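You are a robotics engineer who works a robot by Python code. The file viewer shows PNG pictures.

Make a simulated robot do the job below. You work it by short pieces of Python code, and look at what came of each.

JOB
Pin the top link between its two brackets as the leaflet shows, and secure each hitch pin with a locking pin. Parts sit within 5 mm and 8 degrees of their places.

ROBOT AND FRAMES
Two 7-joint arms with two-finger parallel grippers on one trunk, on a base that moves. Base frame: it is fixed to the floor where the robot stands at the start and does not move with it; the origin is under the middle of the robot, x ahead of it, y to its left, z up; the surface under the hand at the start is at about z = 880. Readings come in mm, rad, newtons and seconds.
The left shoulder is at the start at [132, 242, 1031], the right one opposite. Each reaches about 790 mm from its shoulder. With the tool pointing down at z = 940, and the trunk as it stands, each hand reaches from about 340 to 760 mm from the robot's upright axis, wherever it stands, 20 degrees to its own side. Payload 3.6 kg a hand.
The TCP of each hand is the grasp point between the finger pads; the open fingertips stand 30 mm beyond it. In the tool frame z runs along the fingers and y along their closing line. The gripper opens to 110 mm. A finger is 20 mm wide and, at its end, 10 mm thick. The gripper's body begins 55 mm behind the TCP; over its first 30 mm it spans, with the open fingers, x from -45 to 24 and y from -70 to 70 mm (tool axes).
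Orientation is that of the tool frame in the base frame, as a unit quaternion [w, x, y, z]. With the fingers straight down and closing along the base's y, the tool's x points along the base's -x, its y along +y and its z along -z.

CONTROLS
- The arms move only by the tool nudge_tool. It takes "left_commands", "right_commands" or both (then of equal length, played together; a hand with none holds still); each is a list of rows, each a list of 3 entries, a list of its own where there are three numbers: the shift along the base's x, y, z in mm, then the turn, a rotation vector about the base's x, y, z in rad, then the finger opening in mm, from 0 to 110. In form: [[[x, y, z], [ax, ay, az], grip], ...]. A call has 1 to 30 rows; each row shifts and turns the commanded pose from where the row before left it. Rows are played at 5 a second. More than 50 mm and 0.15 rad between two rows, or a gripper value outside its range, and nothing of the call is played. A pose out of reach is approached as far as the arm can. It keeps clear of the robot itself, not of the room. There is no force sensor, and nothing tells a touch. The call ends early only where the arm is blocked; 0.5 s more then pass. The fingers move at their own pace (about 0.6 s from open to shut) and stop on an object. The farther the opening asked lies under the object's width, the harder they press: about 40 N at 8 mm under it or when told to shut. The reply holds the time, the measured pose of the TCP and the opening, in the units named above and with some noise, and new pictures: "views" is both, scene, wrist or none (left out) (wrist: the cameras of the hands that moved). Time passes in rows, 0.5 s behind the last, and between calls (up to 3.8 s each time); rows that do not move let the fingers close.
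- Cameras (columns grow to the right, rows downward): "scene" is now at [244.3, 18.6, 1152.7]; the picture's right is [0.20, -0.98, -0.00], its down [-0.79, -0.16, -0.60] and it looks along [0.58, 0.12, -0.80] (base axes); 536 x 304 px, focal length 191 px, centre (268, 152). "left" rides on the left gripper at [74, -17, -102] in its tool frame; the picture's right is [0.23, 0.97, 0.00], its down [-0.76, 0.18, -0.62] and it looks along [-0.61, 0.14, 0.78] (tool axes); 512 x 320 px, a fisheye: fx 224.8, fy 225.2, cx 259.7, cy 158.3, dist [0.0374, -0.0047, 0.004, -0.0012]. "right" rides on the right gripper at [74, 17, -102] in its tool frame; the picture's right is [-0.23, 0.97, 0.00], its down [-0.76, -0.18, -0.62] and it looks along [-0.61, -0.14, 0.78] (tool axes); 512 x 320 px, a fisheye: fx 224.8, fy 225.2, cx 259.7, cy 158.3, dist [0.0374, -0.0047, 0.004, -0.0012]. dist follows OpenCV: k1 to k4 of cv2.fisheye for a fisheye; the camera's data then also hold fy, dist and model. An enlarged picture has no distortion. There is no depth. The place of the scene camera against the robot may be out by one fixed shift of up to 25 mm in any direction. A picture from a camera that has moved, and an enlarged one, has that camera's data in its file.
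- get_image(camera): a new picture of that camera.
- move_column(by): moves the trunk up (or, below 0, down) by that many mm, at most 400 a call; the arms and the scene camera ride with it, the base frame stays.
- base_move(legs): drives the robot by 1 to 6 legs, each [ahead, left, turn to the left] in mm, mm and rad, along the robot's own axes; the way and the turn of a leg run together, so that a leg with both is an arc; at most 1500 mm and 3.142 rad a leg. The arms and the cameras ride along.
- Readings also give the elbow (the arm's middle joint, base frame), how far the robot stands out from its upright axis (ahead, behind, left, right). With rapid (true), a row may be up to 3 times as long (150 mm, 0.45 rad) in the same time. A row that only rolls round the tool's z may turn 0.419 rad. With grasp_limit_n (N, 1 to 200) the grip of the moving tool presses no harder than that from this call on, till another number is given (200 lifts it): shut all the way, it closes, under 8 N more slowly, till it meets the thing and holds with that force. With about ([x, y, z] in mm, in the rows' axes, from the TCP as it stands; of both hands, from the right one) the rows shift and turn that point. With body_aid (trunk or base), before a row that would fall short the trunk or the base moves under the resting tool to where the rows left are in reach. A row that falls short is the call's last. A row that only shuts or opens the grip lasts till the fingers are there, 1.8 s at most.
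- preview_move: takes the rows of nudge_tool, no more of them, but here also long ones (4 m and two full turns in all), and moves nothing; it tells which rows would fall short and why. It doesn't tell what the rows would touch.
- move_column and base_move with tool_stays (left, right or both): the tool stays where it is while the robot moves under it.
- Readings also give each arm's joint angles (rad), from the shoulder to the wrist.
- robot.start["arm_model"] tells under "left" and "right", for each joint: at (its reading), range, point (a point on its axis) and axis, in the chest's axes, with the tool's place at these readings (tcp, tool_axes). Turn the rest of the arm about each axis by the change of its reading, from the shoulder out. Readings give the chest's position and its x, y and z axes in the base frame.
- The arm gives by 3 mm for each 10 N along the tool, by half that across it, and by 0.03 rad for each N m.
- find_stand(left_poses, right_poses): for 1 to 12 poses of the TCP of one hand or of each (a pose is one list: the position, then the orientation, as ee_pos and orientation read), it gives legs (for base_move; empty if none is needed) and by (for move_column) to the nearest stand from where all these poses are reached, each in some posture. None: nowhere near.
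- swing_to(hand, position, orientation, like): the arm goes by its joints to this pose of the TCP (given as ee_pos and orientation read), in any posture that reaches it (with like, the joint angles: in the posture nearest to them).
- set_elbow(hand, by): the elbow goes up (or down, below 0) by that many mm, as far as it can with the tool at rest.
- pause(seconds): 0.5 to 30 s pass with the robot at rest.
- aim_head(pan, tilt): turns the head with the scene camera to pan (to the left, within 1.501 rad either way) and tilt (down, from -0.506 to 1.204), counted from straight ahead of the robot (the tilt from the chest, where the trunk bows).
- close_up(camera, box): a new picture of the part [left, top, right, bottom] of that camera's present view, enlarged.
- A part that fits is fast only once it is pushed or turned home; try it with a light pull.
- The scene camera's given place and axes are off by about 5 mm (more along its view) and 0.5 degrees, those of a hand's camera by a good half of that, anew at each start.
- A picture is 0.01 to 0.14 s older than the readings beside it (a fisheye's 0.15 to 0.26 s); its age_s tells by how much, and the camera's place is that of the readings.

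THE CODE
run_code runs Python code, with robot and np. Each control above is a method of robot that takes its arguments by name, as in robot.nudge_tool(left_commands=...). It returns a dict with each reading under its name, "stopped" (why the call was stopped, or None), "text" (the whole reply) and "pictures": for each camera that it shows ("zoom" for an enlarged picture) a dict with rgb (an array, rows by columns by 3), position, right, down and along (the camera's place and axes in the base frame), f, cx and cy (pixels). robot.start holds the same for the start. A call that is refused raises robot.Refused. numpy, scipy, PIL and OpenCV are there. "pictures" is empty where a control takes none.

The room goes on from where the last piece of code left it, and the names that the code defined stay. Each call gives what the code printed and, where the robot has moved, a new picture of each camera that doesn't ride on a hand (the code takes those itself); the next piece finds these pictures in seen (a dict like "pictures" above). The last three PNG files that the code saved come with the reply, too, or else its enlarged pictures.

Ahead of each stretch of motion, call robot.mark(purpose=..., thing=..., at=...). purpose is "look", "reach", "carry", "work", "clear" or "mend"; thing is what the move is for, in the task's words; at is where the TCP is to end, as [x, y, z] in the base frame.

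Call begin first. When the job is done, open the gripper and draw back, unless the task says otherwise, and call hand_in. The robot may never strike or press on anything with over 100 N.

Request:
begin()

```text
The code runs in /workdir/runs/start0.
time_s: 0.0
left_ee_pos: [396.0, 111.9, 1222.8]
left_orientation: [0.0, 0.0, 1.0, 0.0]
left_grip_width: 110.0
left_joint angles: [2.909, 0.431, -1.653, 1.478, -1.681, 2.576, -2.979]
left_elbow: [287.9, 346.1, 1280.9]
right_ee_pos: [313.0, -154.3, 1204.1]
right_orientation: [-0.001, 0.0, 1.0, 0.001]
right_grip_width: 110.0
right_joint angles: [2.826, 0.637, -1.347, 1.819, -1.677, 2.681, -2.751]
right_elbow: [286.1, -402.8, 1250.6]
trunk travel left (down, up): [-150.0, 613.0]
robot x, y, heading: [-0.1, 3.1, -0.001]
stands out: [448.0, 272.0, 413.0, 472.0]
chest position: [113.0, -0.5, 1037.4]
chest axes: [[0.9497, 0.0, -0.3131], [0.0, 1.0, 0.0], [0.3131, 0.0, 0.9497]]
head pan, tilt: [0.206, 0.932]
at 0 s; pictures: scene
```

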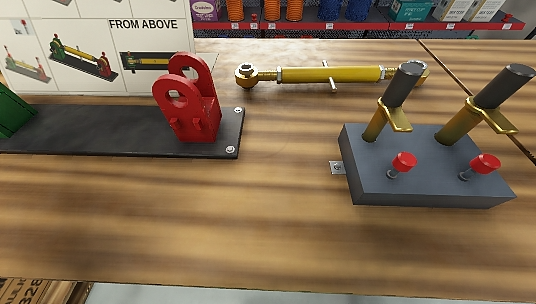

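```python
import json
print(robot.start.keys())
print(robot.start['text'])
print(robot.start['arm_model'])
from PIL import Image
def save(p,name,scale=1):
    im=Image.fromarray(p['rgb'].astype(np.uint8))
    if scale!=1: im=im.resize((int(im.width*scale),int(im.height*scale)),Image.LANCZOS)
    im.save(name)
s=robot.start['pictures']['scene']
print({k:v for k,v in s.items() if k!='rgb'})
l=robot.get_image(camera='left'); r=robot.get_image(camera='right')
print(l['text'])
save(l['pictures']['left'],'l.png',2); save(r['pictures']['right'],'r.png',2)
z=robot.close_up(camera='scene',box=[0,0,200,113]); save(z['pictures']['zoom'],'z.png')
print({k:v for k,v in z['pictures']['zoom'].items() if k!='rgb'}, z['pictures']['zoom']['rgb'].shape)
```

```text
dict_keys(['stopped', 'text', 'time_s', 'left_ee_pos', 'left_orientation', 'left_grip_width', 'left_joint angles', 'left_elbow', 'right_ee_pos', 'right_orientation', 'right_grip_width', 'right_joint angles', 'right_elbow', 'trunk travel left (down, up)', 'robot x, y, heading', 'stands out', 'chest position', 'chest axes', 'head pan, tilt', 'pictures', 'arm_model'])
time_s: 0.0
left_ee_pos: [396.0, 111.9, 1222.8]
left_orientation: [0.0, 0.0, 1.0, 0.0]
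left_grip_width: 110.0
left_joint angles: [2.909, 0.431, -1.653, 1.478, -1.681, 2.576, -2.979]
left_elbow: [287.9, 346.1, 1280.9]
right_ee_pos: [313.0, -154.3, 1204.1]
right_orientation: [-0.001, 0.0, 1.0, 0.001]
right_grip_width: 110.0
right_joint angles: [2.826, 0.637, -1.347, 1.819, -1.677, 2.681, -2.751]
right_elbow: [286.1, -402.8, 1250.6]
trunk travel left (down, up): [-150.0, 613.0]
robot x, y, heading: [-0.1, 3.1, -0.001]
stands out: [448.0, 272.0, 413.0, 472.0]
chest position: [113.0, -0.5, 1037.4]
chest axes: [[0.9497, 0.0, -0.3131], [0.0, 1.0, 0.0], [0.3131, 0.0, 0.9497]]
head pan, tilt: [0.206, 0.932]
{'left': {'at': [2.91016, 0.43162, -1.65265, 1.47864, -1.68093, 2.57541, -2.9791], 'range': [[-1.15192, 2.96706], [-0.40143, 2.56563], [-2.56563, 2.56563], [0.03491, 2.51327], [-2.86234, 2.86234], [-2.86234, 2.86234], [-3.00197, 3.00197]], 'point': [[19.3, 173.7, 0.1], [19.3, 241.7, 0.1], [38.8, 280.9, 82.9], [89.3, 345.9, 287.3], [112.7, 280.9, 354.9], [150.6, 112.0, 446.4], [167.8, 111.9, 394.1]], 'axis': [[0.0, -1.0, 0.0], [-0.9735, 0.0, 0.2289], [-0.2079, -0.4184, -0.8842], [0.9624, 0.0743, -0.2614], [-0.1934, 0.8629, -0.467], [-0.024, 0.8548, 0.5184], [-0.313, 0.0004, 0.9498]], 'slides': [False, False, False, False, False, False, False], 'tcp': [210.0, 111.9, 265.9], 'tool_axes': [[-0.9498, -0.0007, -0.313], [-0.0005, 1.0, -0.0006], [0.313, -0.0004, -0.9498]]}, 'right': {'at': [2.82604, 0.63652, -1.34652, 1.81846, -1.67726, 2.68083, -2.74994], 'range': [[-1.15192, 2.96706], [-0.40143, 2.56563], [-2.56563, 2.56563], [0.03491, 2.51327], [-2.86234, 2.86234], [-2.86234, 2.86234], [-3.00197, 3.00197]], 'point': [[19.3, -173.7, 0.1], [19.3, -241.7, 0.1], [42.6, -297.3, 71.7], [96.1, -404.3, 256.8], [94.5, -332.0, 320.9], [76.5, -154.6, 401.9], [93.7, -154.6, 349.7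]], 'axis': [[0.0, -1.0, 0.0], [0.9508, 0.0, -0.3098], [0.2492, -0.5943, 0.7646], [-0.9679, -0.1788, 0.1764], [-0.0919, 0.9058, 0.4135], [-0.1582, 0.8002, -0.5785], [0.3125, 0.0001, -0.9499]], 'slides': [False, False, False, False, False, False, False], 'tcp': [135.8, -154.6, 221.4], 'tool_axes': [[-0.9499, -0.0006, -0.3125], [-0.0006, 1.0, -0.0001], [0.3125, 0.0001, -0.9499]]}}
{'position': array([ 244.3,   18.6, 1152.7]), 'right': array([ 2.049e-01, -9.788e-01, -1.000e-04]), 'down': array([-0.7866, -0.1646, -0.5952]), 'along': array([ 0.5825,  0.1221, -0.8036]), 'f': 191.0, 'cx': 268.0, 'cy': 152.0, 'age_s': 0.024}
taken
{'position': array([ 244.3,   18.6, 1152.7]), 'right': array([ 2.049e-01, -9.788e-01, -1.000e-04]), 'down': array([-0.7866, -0.1646, -0.5952]), 'along': array([ 0.5825,  0.1221, -0.8036]), 'f': 511.7, 'cx': 718.2, 'cy': 407.4, 'age_s': 0.024} (304, 536, 3)
at 0 s; pictures: l.png, r.png, z.png
```

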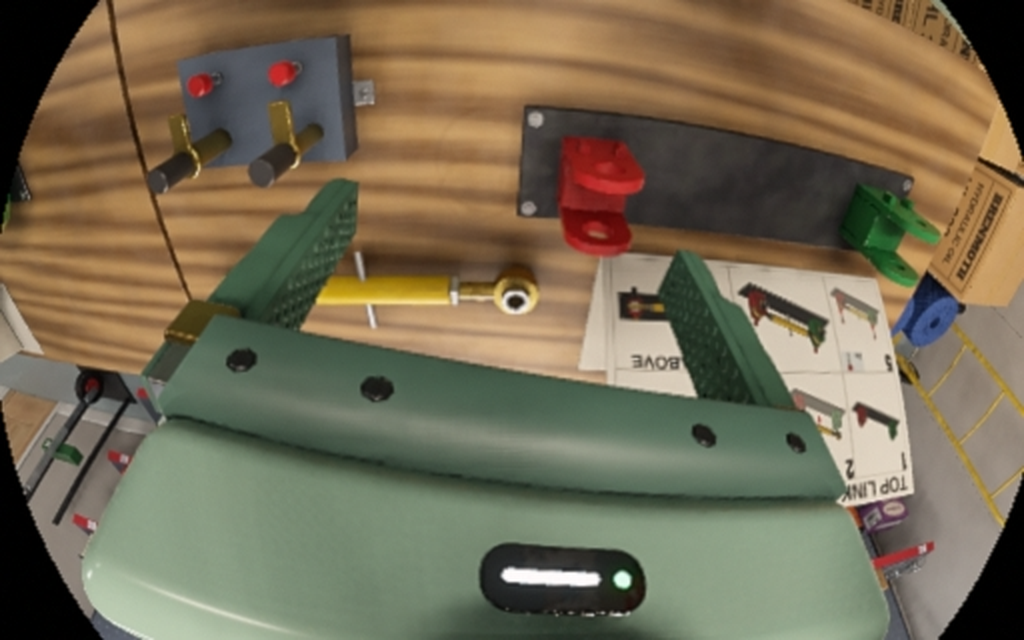

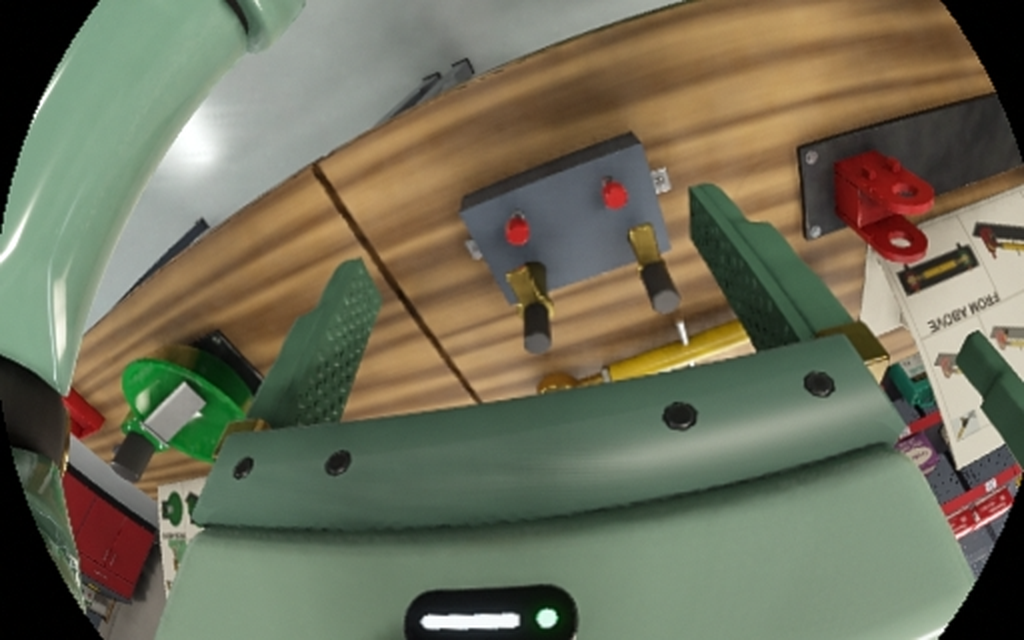

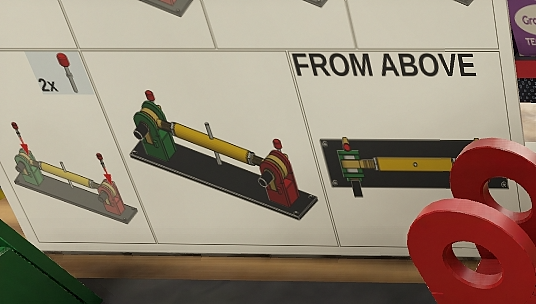

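```python
robot.mark(purpose='look',thing='leaflet',at=[396,112,1223])
a=robot.aim_head(pan=0.6,tilt=0.45)
s=a['pictures']['scene']; S1=s
print({k:v for k,v in s.items() if k!='rgb'})
save(s,'s.png',2)
```

```text
{'position': array([ 252.6,   66.5, 1204.1]), 'right': array([ 5.654e-01, -8.248e-01, -4.000e-04]), 'down': array([-0.3587, -0.2455, -0.9006]), 'along': array([ 0.7428,  0.5093, -0.4346]), 'f': 191.0, 'cx': 268.0, 'cy': 152.0, 'age_s': 0.038}
at 1 s; pictures: scene, s.png
```

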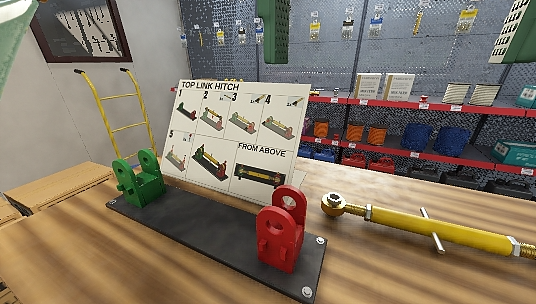

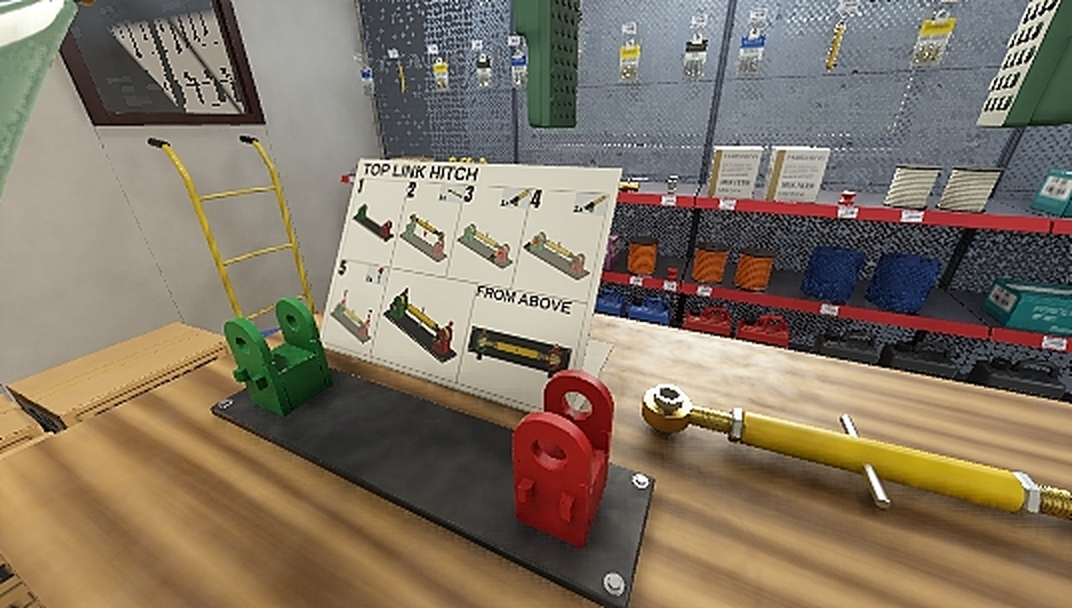

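```python
def zoom(cam,box,name=None,scale=2):
    z=robot.close_up(camera=cam,box=box)['pictures']['zoom']
    if name: save(z,name,scale)
    return z
z=zoom('scene',[165,85,245,135],'z1.png')
z=zoom('scene',[225,88,305,143],'z2.png')
z=zoom('scene',[155,125,245,185],'z3.png')
print(z['rgb'].shape)
```

```text
(304, 536, 3)
at 1 s; pictures: z1.png, z2.png, z3.png
```

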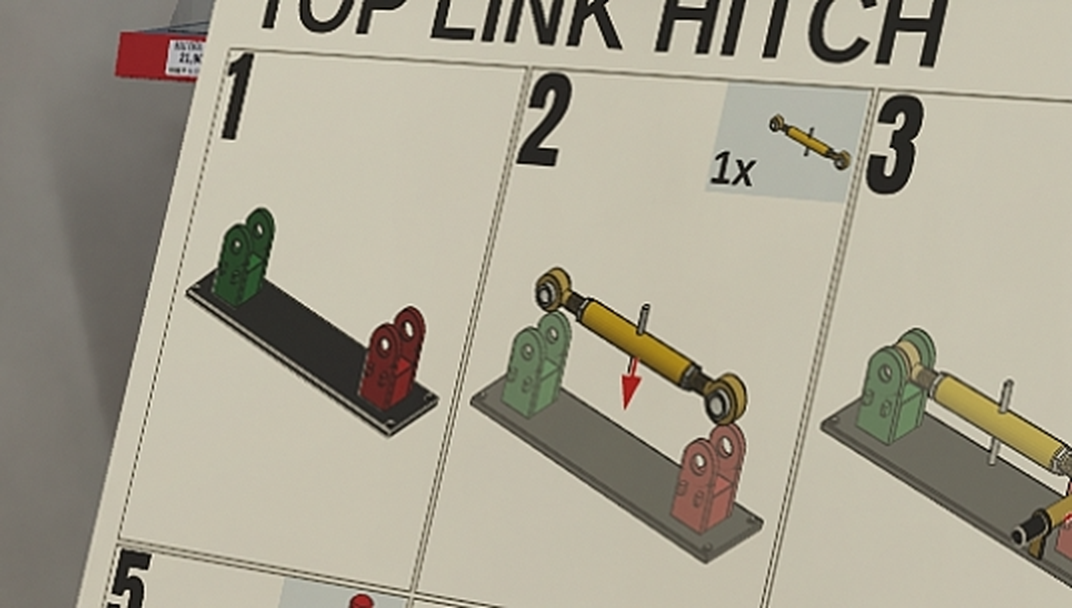

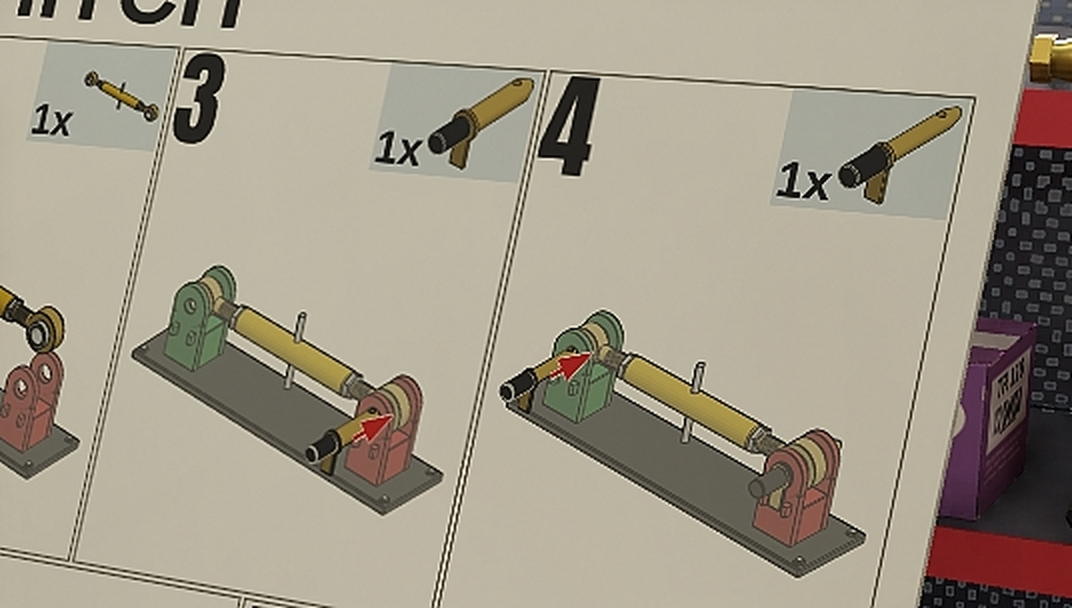

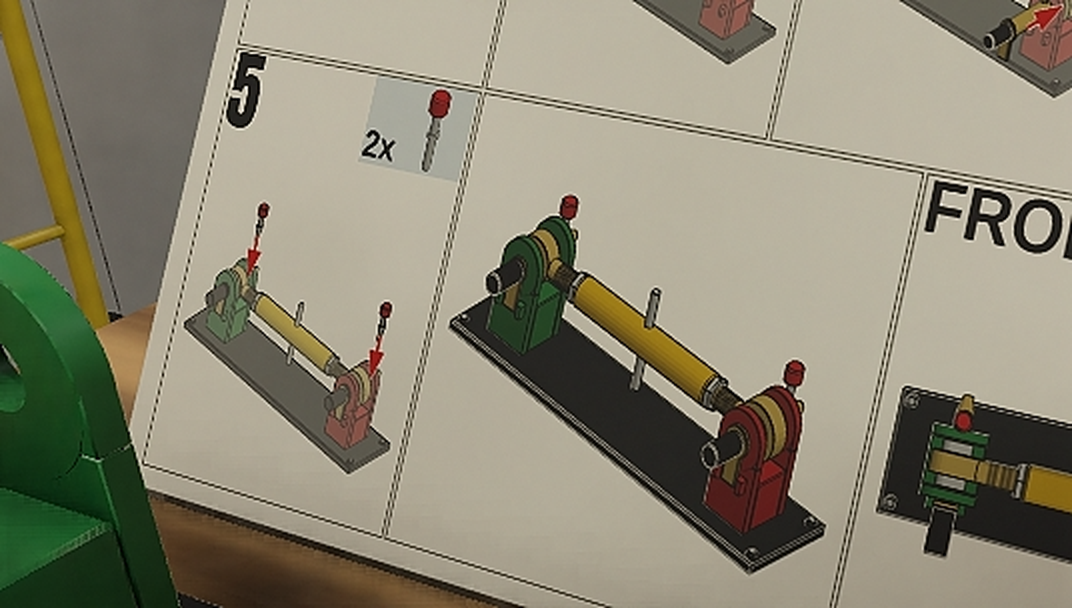

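```python
z=zoom('scene',[228,155,292,192],'z1.png')
z=zoom('scene',[240,178,330,280],'z2.png')
z=zoom('scene',[95,140,185,215],'z3.png')
```

```text
at 1 s; pictures: z1.png, z2.png, z3.png
```

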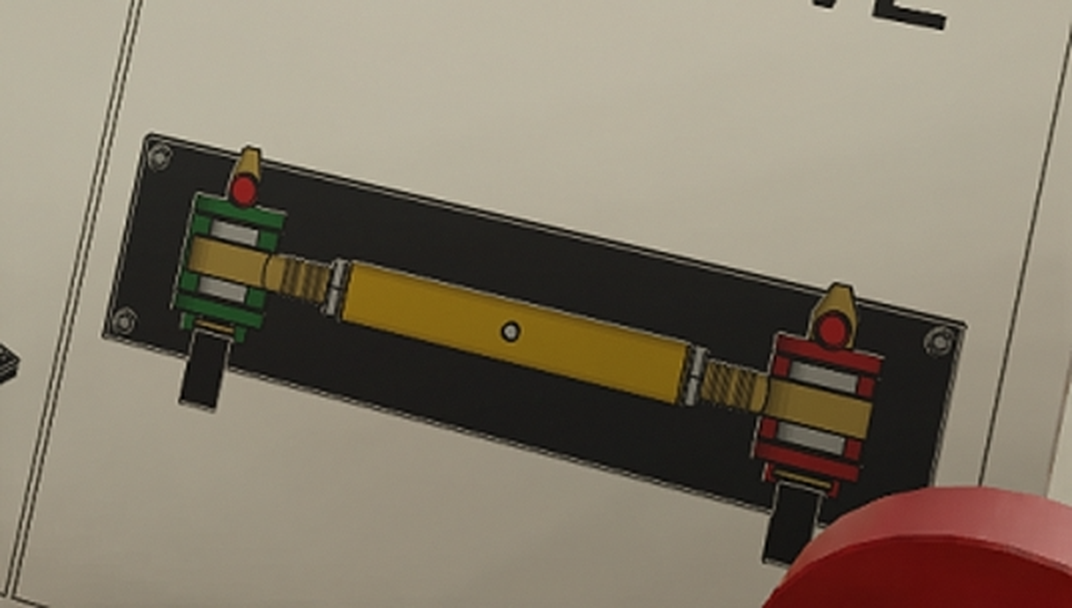

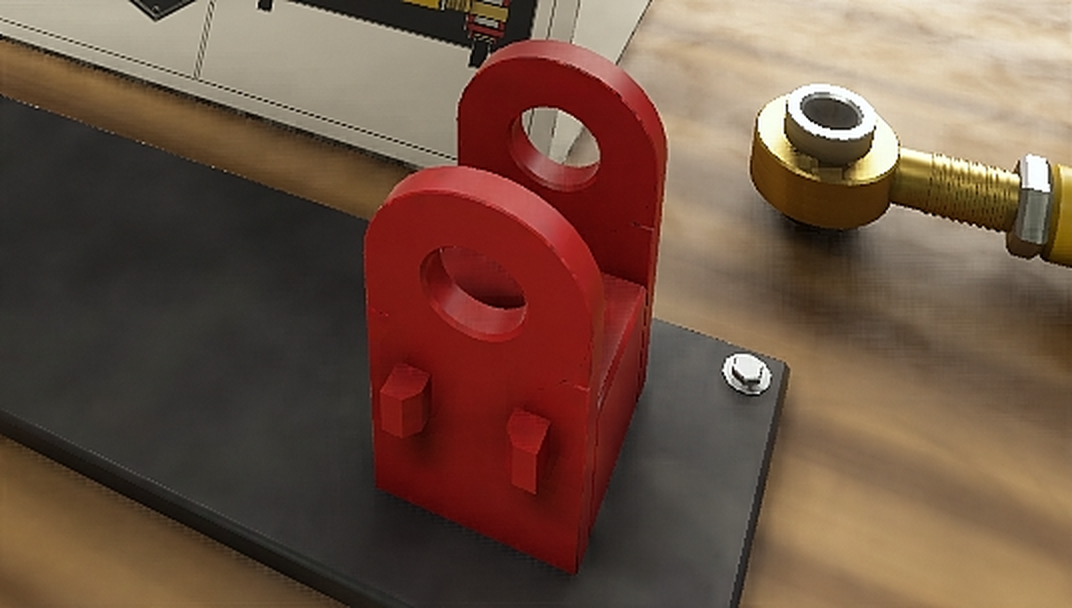

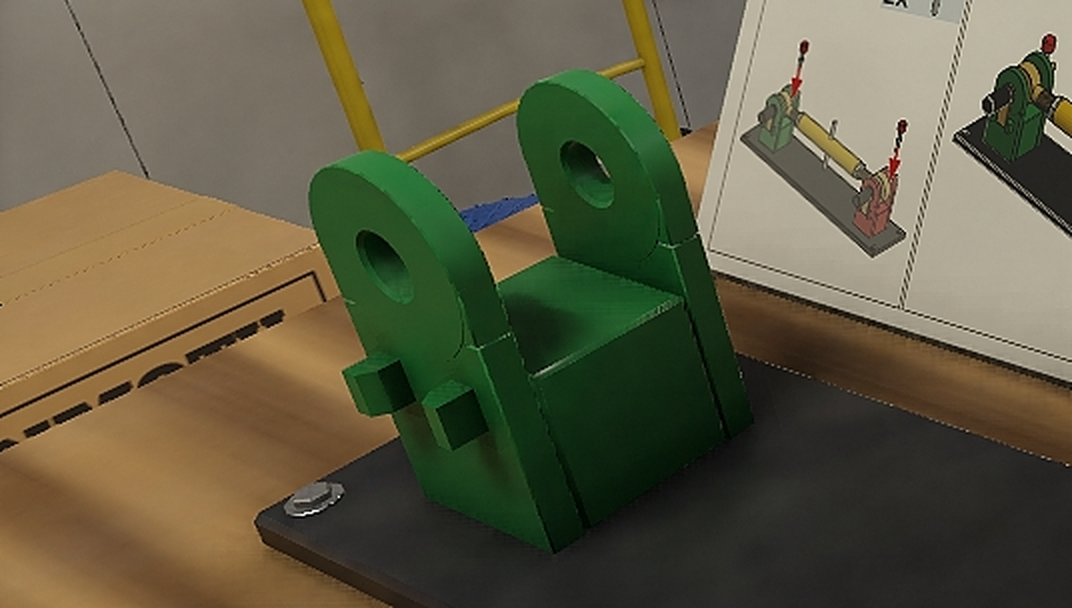

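```python
Z={}
Z['s1_red']=zoom('scene',[240,178,330,280])
Z['s1_green']=zoom('scene',[95,140,185,215])
Z['s1_eye']=zoom('scene',[312,180,392,225],'z1.png')
robot.mark(purpose='look',thing='hitch pins and top link',at=[396,112,1223])
a=robot.aim_head(pan=-0.35,tilt=0.65)
S2=a['pictures']['scene']; save(S2,'s.png',2)
print({k:v for k,v in S2.items() if k!='rgb'})
```

```text
{'position': array([ 258.5,  -37.8, 1181.4]), 'right': array([-3.448e-01, -9.387e-01,  2.000e-04]), 'down': array([-0.5672,  0.2082, -0.7969]), 'along': array([ 0.748 , -0.2748, -0.6042]), 'f': 191.0, 'cx': 268.0, 'cy': 152.0, 'age_s': 0.026}
at 3 s; pictures: scene, z1.png, s.png
```

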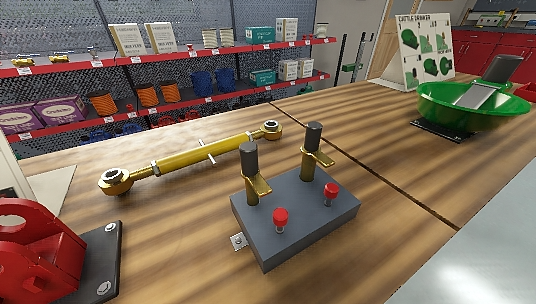

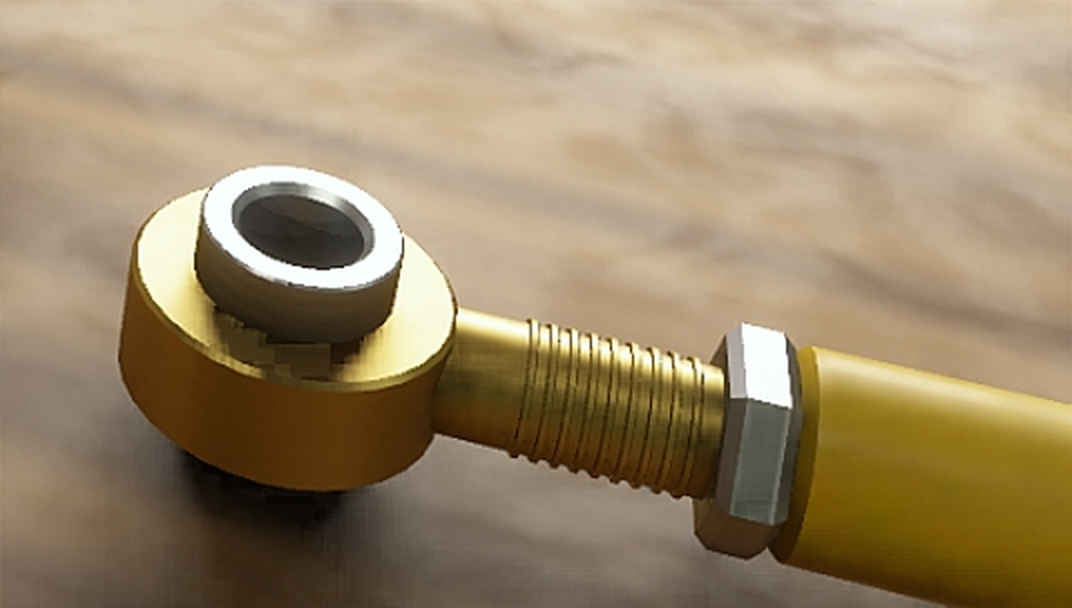

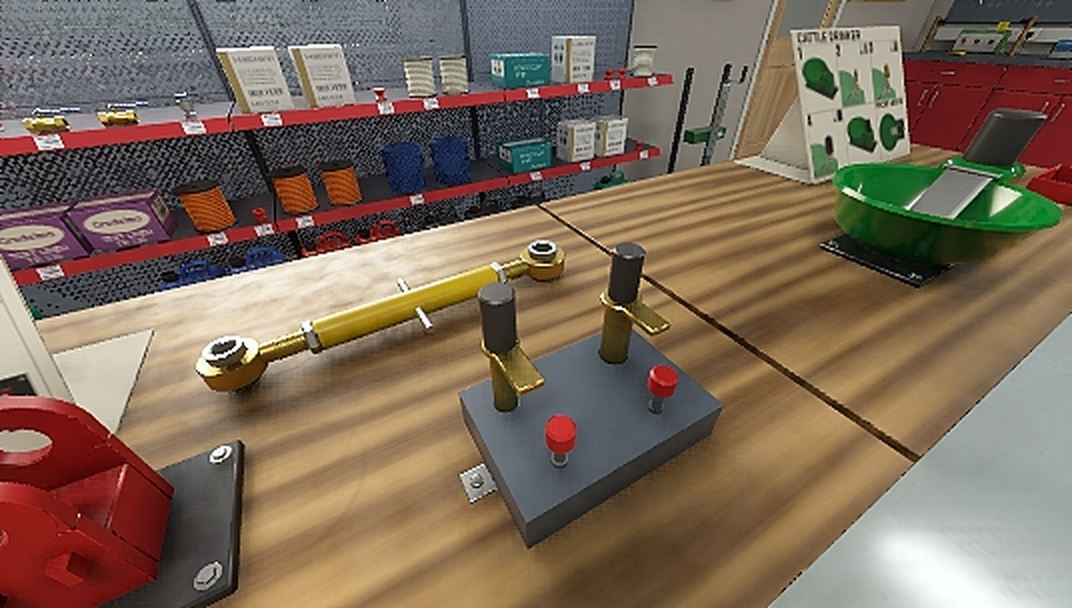

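```python
Z['s2_eyeL']=zoom('scene',[90,155,170,205],'z1.png')
Z['s2_eyeR']=zoom('scene',[225,110,305,155],'z2.png')
Z['s2_pins']=zoom('scene',[215,115,375,245],'z3.png')
```

```text
at 3 s; pictures: z1.png, z2.png, z3.png
```

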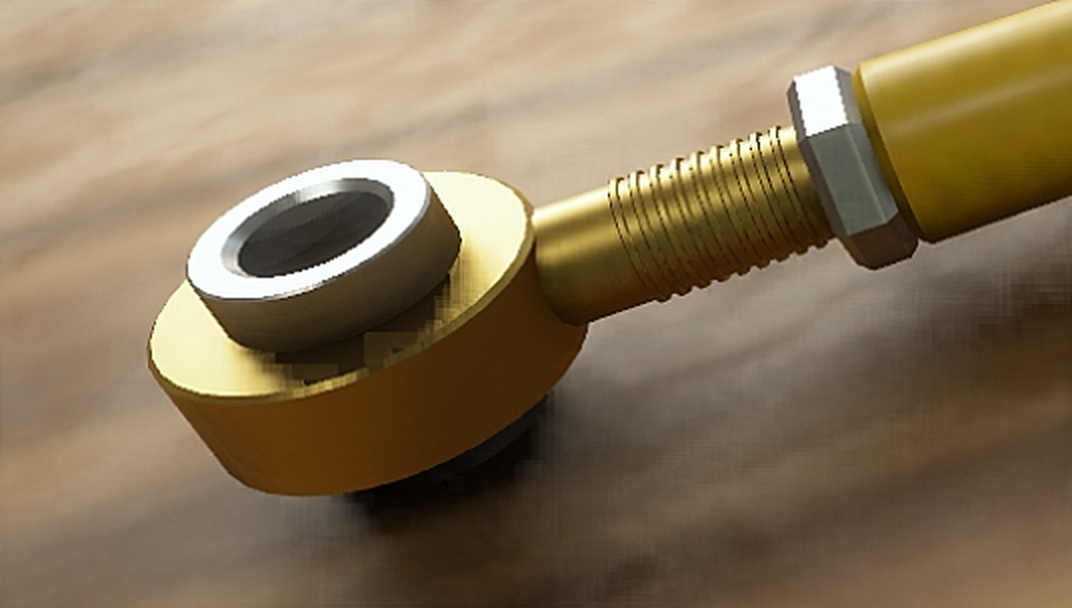

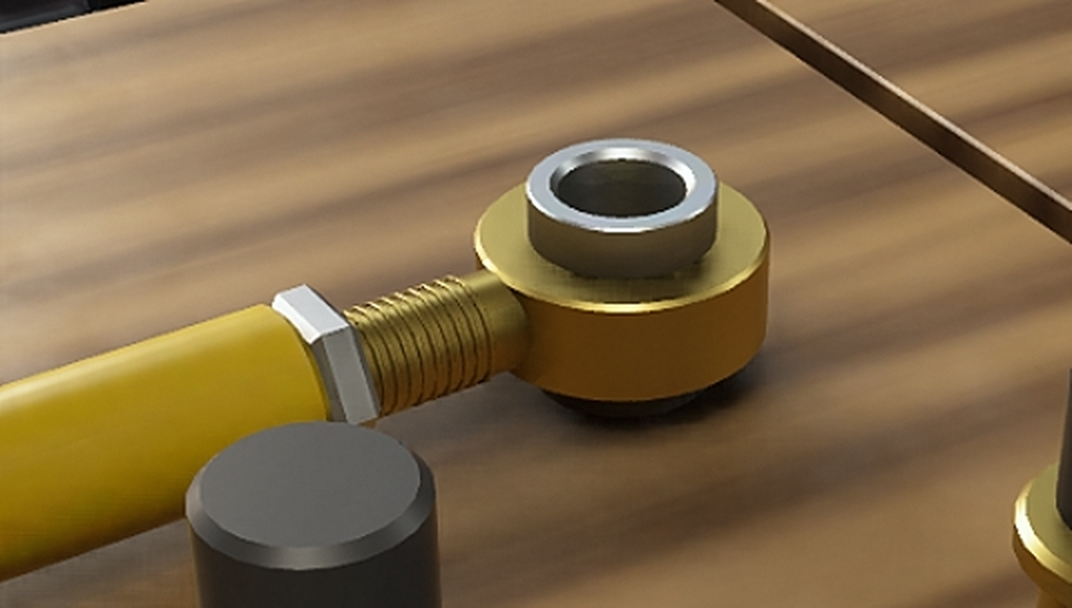

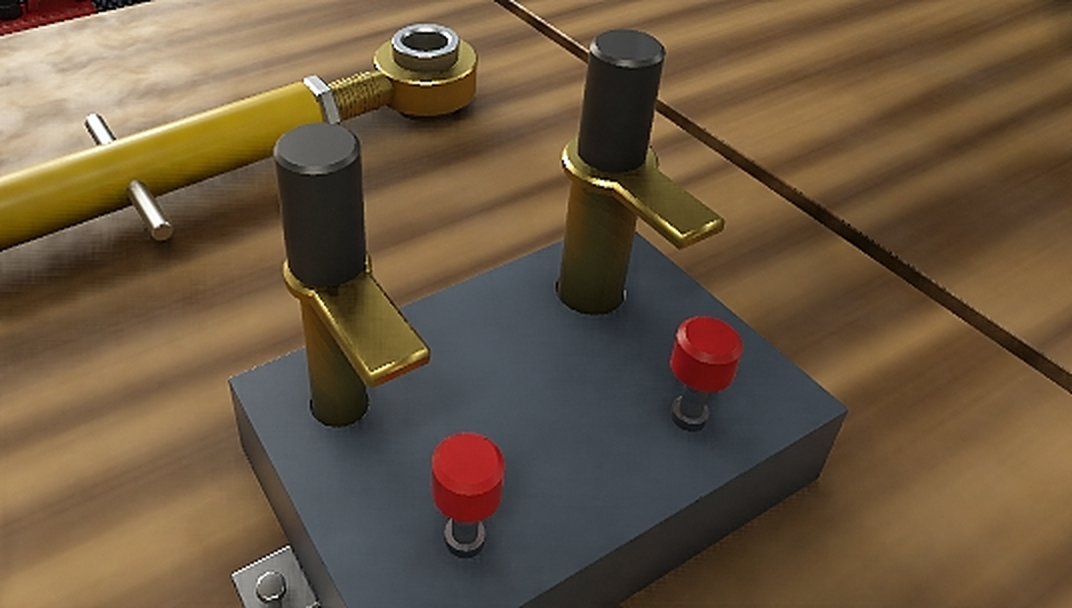

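```python
L0=l['pictures']['left']; R0=r['pictures']['right']
print({k:v for k,v in L0.items() if k!='rgb'})
Z['l0_red']=zoom('left',[255,45,335,135],'z1.png')
Z['l0_green']=zoom('left',[405,80,485,150],'z2.png')
Z['l0_pins']=zoom('left',[65,10,195,105],'z3.png')
for k in ['l0_red','l0_green','l0_pins']: print({k:v for k,v in Z[k].items() if k!='rgb'},Z[k]['rgb'].shape)
```

```text
{'position': array([ 321.8,   94.8, 1326.2]), 'right': array([-2.287e-01,  9.735e-01,  4.000e-04]), 'down': array([0.7622, 0.1787, 0.6221]), 'along': array([ 0.6055,  0.1426, -0.783 ]), 'f': 224.8, 'cx': 259.7, 'cy': 158.3, 'fy': 225.2, 'dist': array([ 0.0374, -0.0047,  0.004 , -0.0012]), 'model': 'fisheye', 'age_s': 0.199}
{'position': array([ 321.6,   94.6, 1325.8]), 'right': array([-2.287e-01,  9.735e-01,  6.000e-04]), 'down': array([0.7626, 0.1787, 0.6216]), 'along': array([ 0.6051,  0.1426, -0.7833]), 'f': 1109.4, 'cx': 59.6, 'cy': 627.1, 'age_s': 0.201} (512, 512, 3)
{'position': array([ 321.6,   94.6, 1325.8]), 'right': array([-2.287e-01,  9.735e-01,  6.000e-04]), 'down': array([0.7626, 0.1787, 0.6216]), 'along': array([ 0.6051,  0.1426, -0.7833]), 'f': 634.1, 'cx': -469.4, 'cy': 439.5, 'age_s': 0.201} (512, 512, 3)
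{'position': array([ 321.6,   94.6, 1325.8]), 'right': array([-2.287e-01,  9.735e-01,  6.000e-04]), 'down': array([0.7626, 0.1787, 0.6216]), 'along': array([ 0.6051,  0.1426, -0.7833]), 'f': 474.6, 'cx': 654.3, 'cy': 563.2, 'age_s': 0.201} (512, 512, 3)
at 3 s; pictures: z1.png, z2.png, z3.png
```

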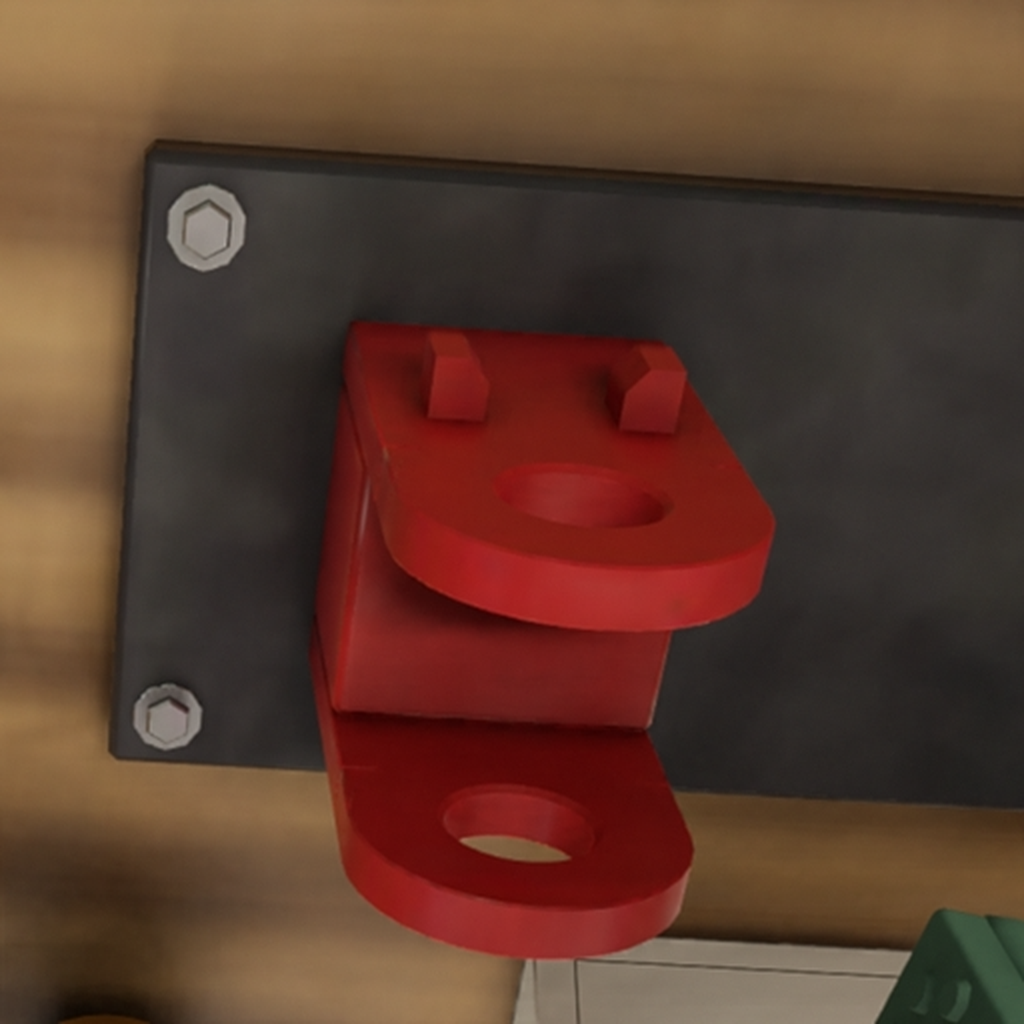

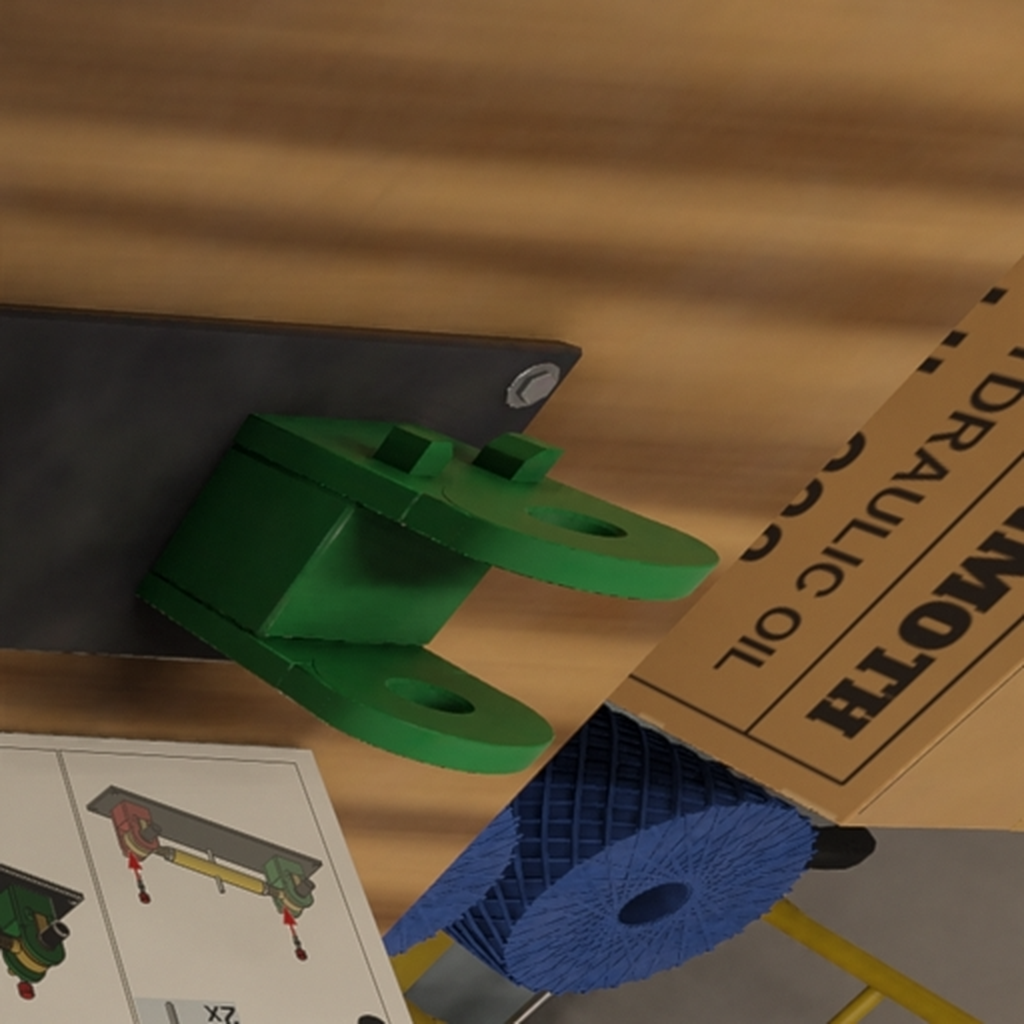

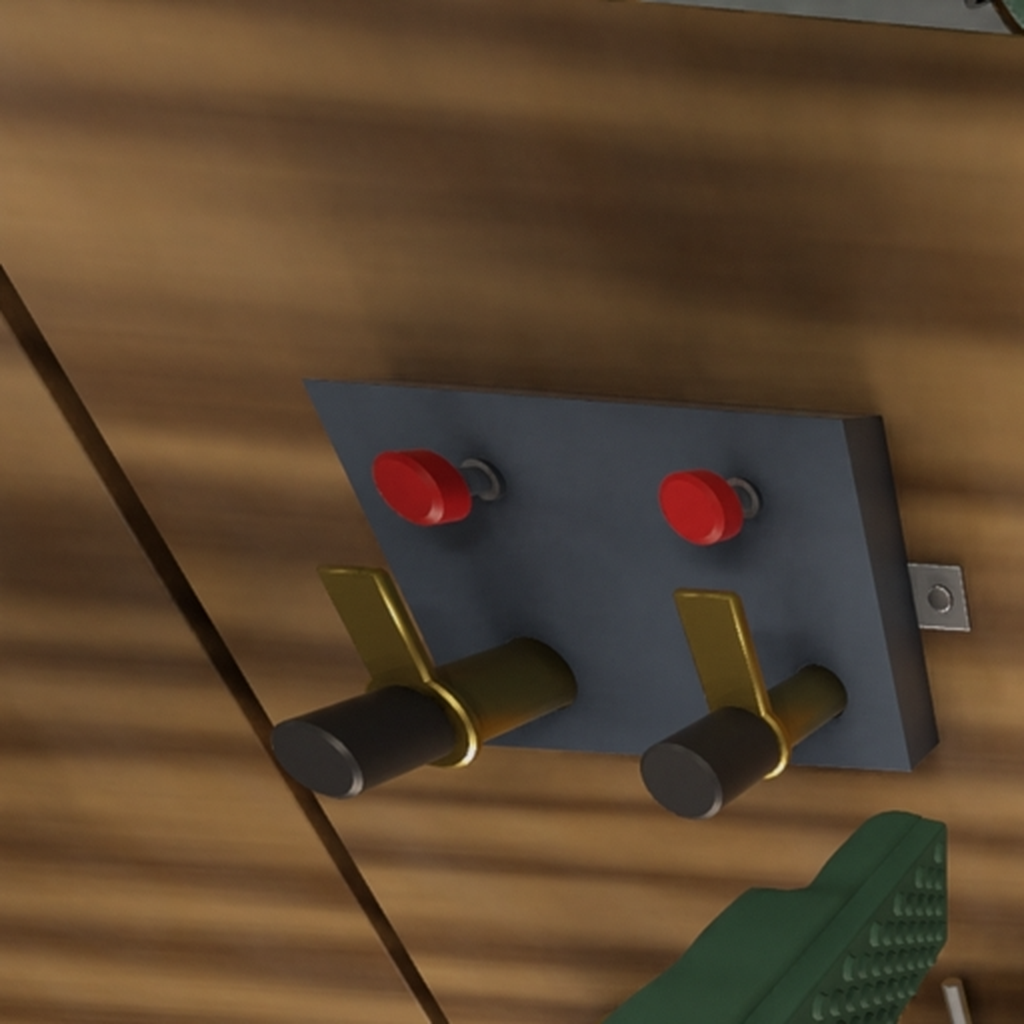

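```python
Z['r0_red']=zoom('right',[392,62,478,140],'z1.png')
Z['r0_pins']=zoom('right',[225,60,345,180],'z2.png')
Z['l0_link']=zoom('left',[155,110,280,175],'z3.png')
for k in ['r0_red','r0_pins','l0_link']: print({k:v for k,v in Z[k].items() if k!='rgb'},Z[k]['rgb'].shape)
```

```text
{'position': array([ 239.1, -137.3, 1307. ]), 'right': array([2.250e-01, 9.744e-01, 1.000e-04]), 'down': array([ 0.7626, -0.1762,  0.6223]), 'along': array([ 0.6064, -0.1399, -0.7827]), 'f': 608.7, 'cx': -401.1, 'cy': 484.6, 'age_s': 0.172} (512, 512, 3)
{'position': array([ 239.1, -137.3, 1307. ]), 'right': array([2.250e-01, 9.744e-01, 1.000e-04]), 'down': array([ 0.7626, -0.1762,  0.6223]), 'along': array([ 0.6064, -0.1399, -0.7827]), 'f': 873.1, 'cx': 143.7, 'cy': 423.5, 'age_s': 0.172} (512, 512, 3)
{'position': array([ 321.6,   94.6, 1325.8]), 'right': array([-2.287e-01,  9.735e-01,  6.000e-04]), 'down': array([0.7626, 0.1787, 0.6216]), 'along': array([ 0.6051,  0.1426, -0.7833]), 'f': 856.9, 'cx': 433.2, 'cy': 321.4, 'age_s': 0.201} (512, 512, 3)
at 3 s; pictures: z1.png, z2.png, z3.png
```

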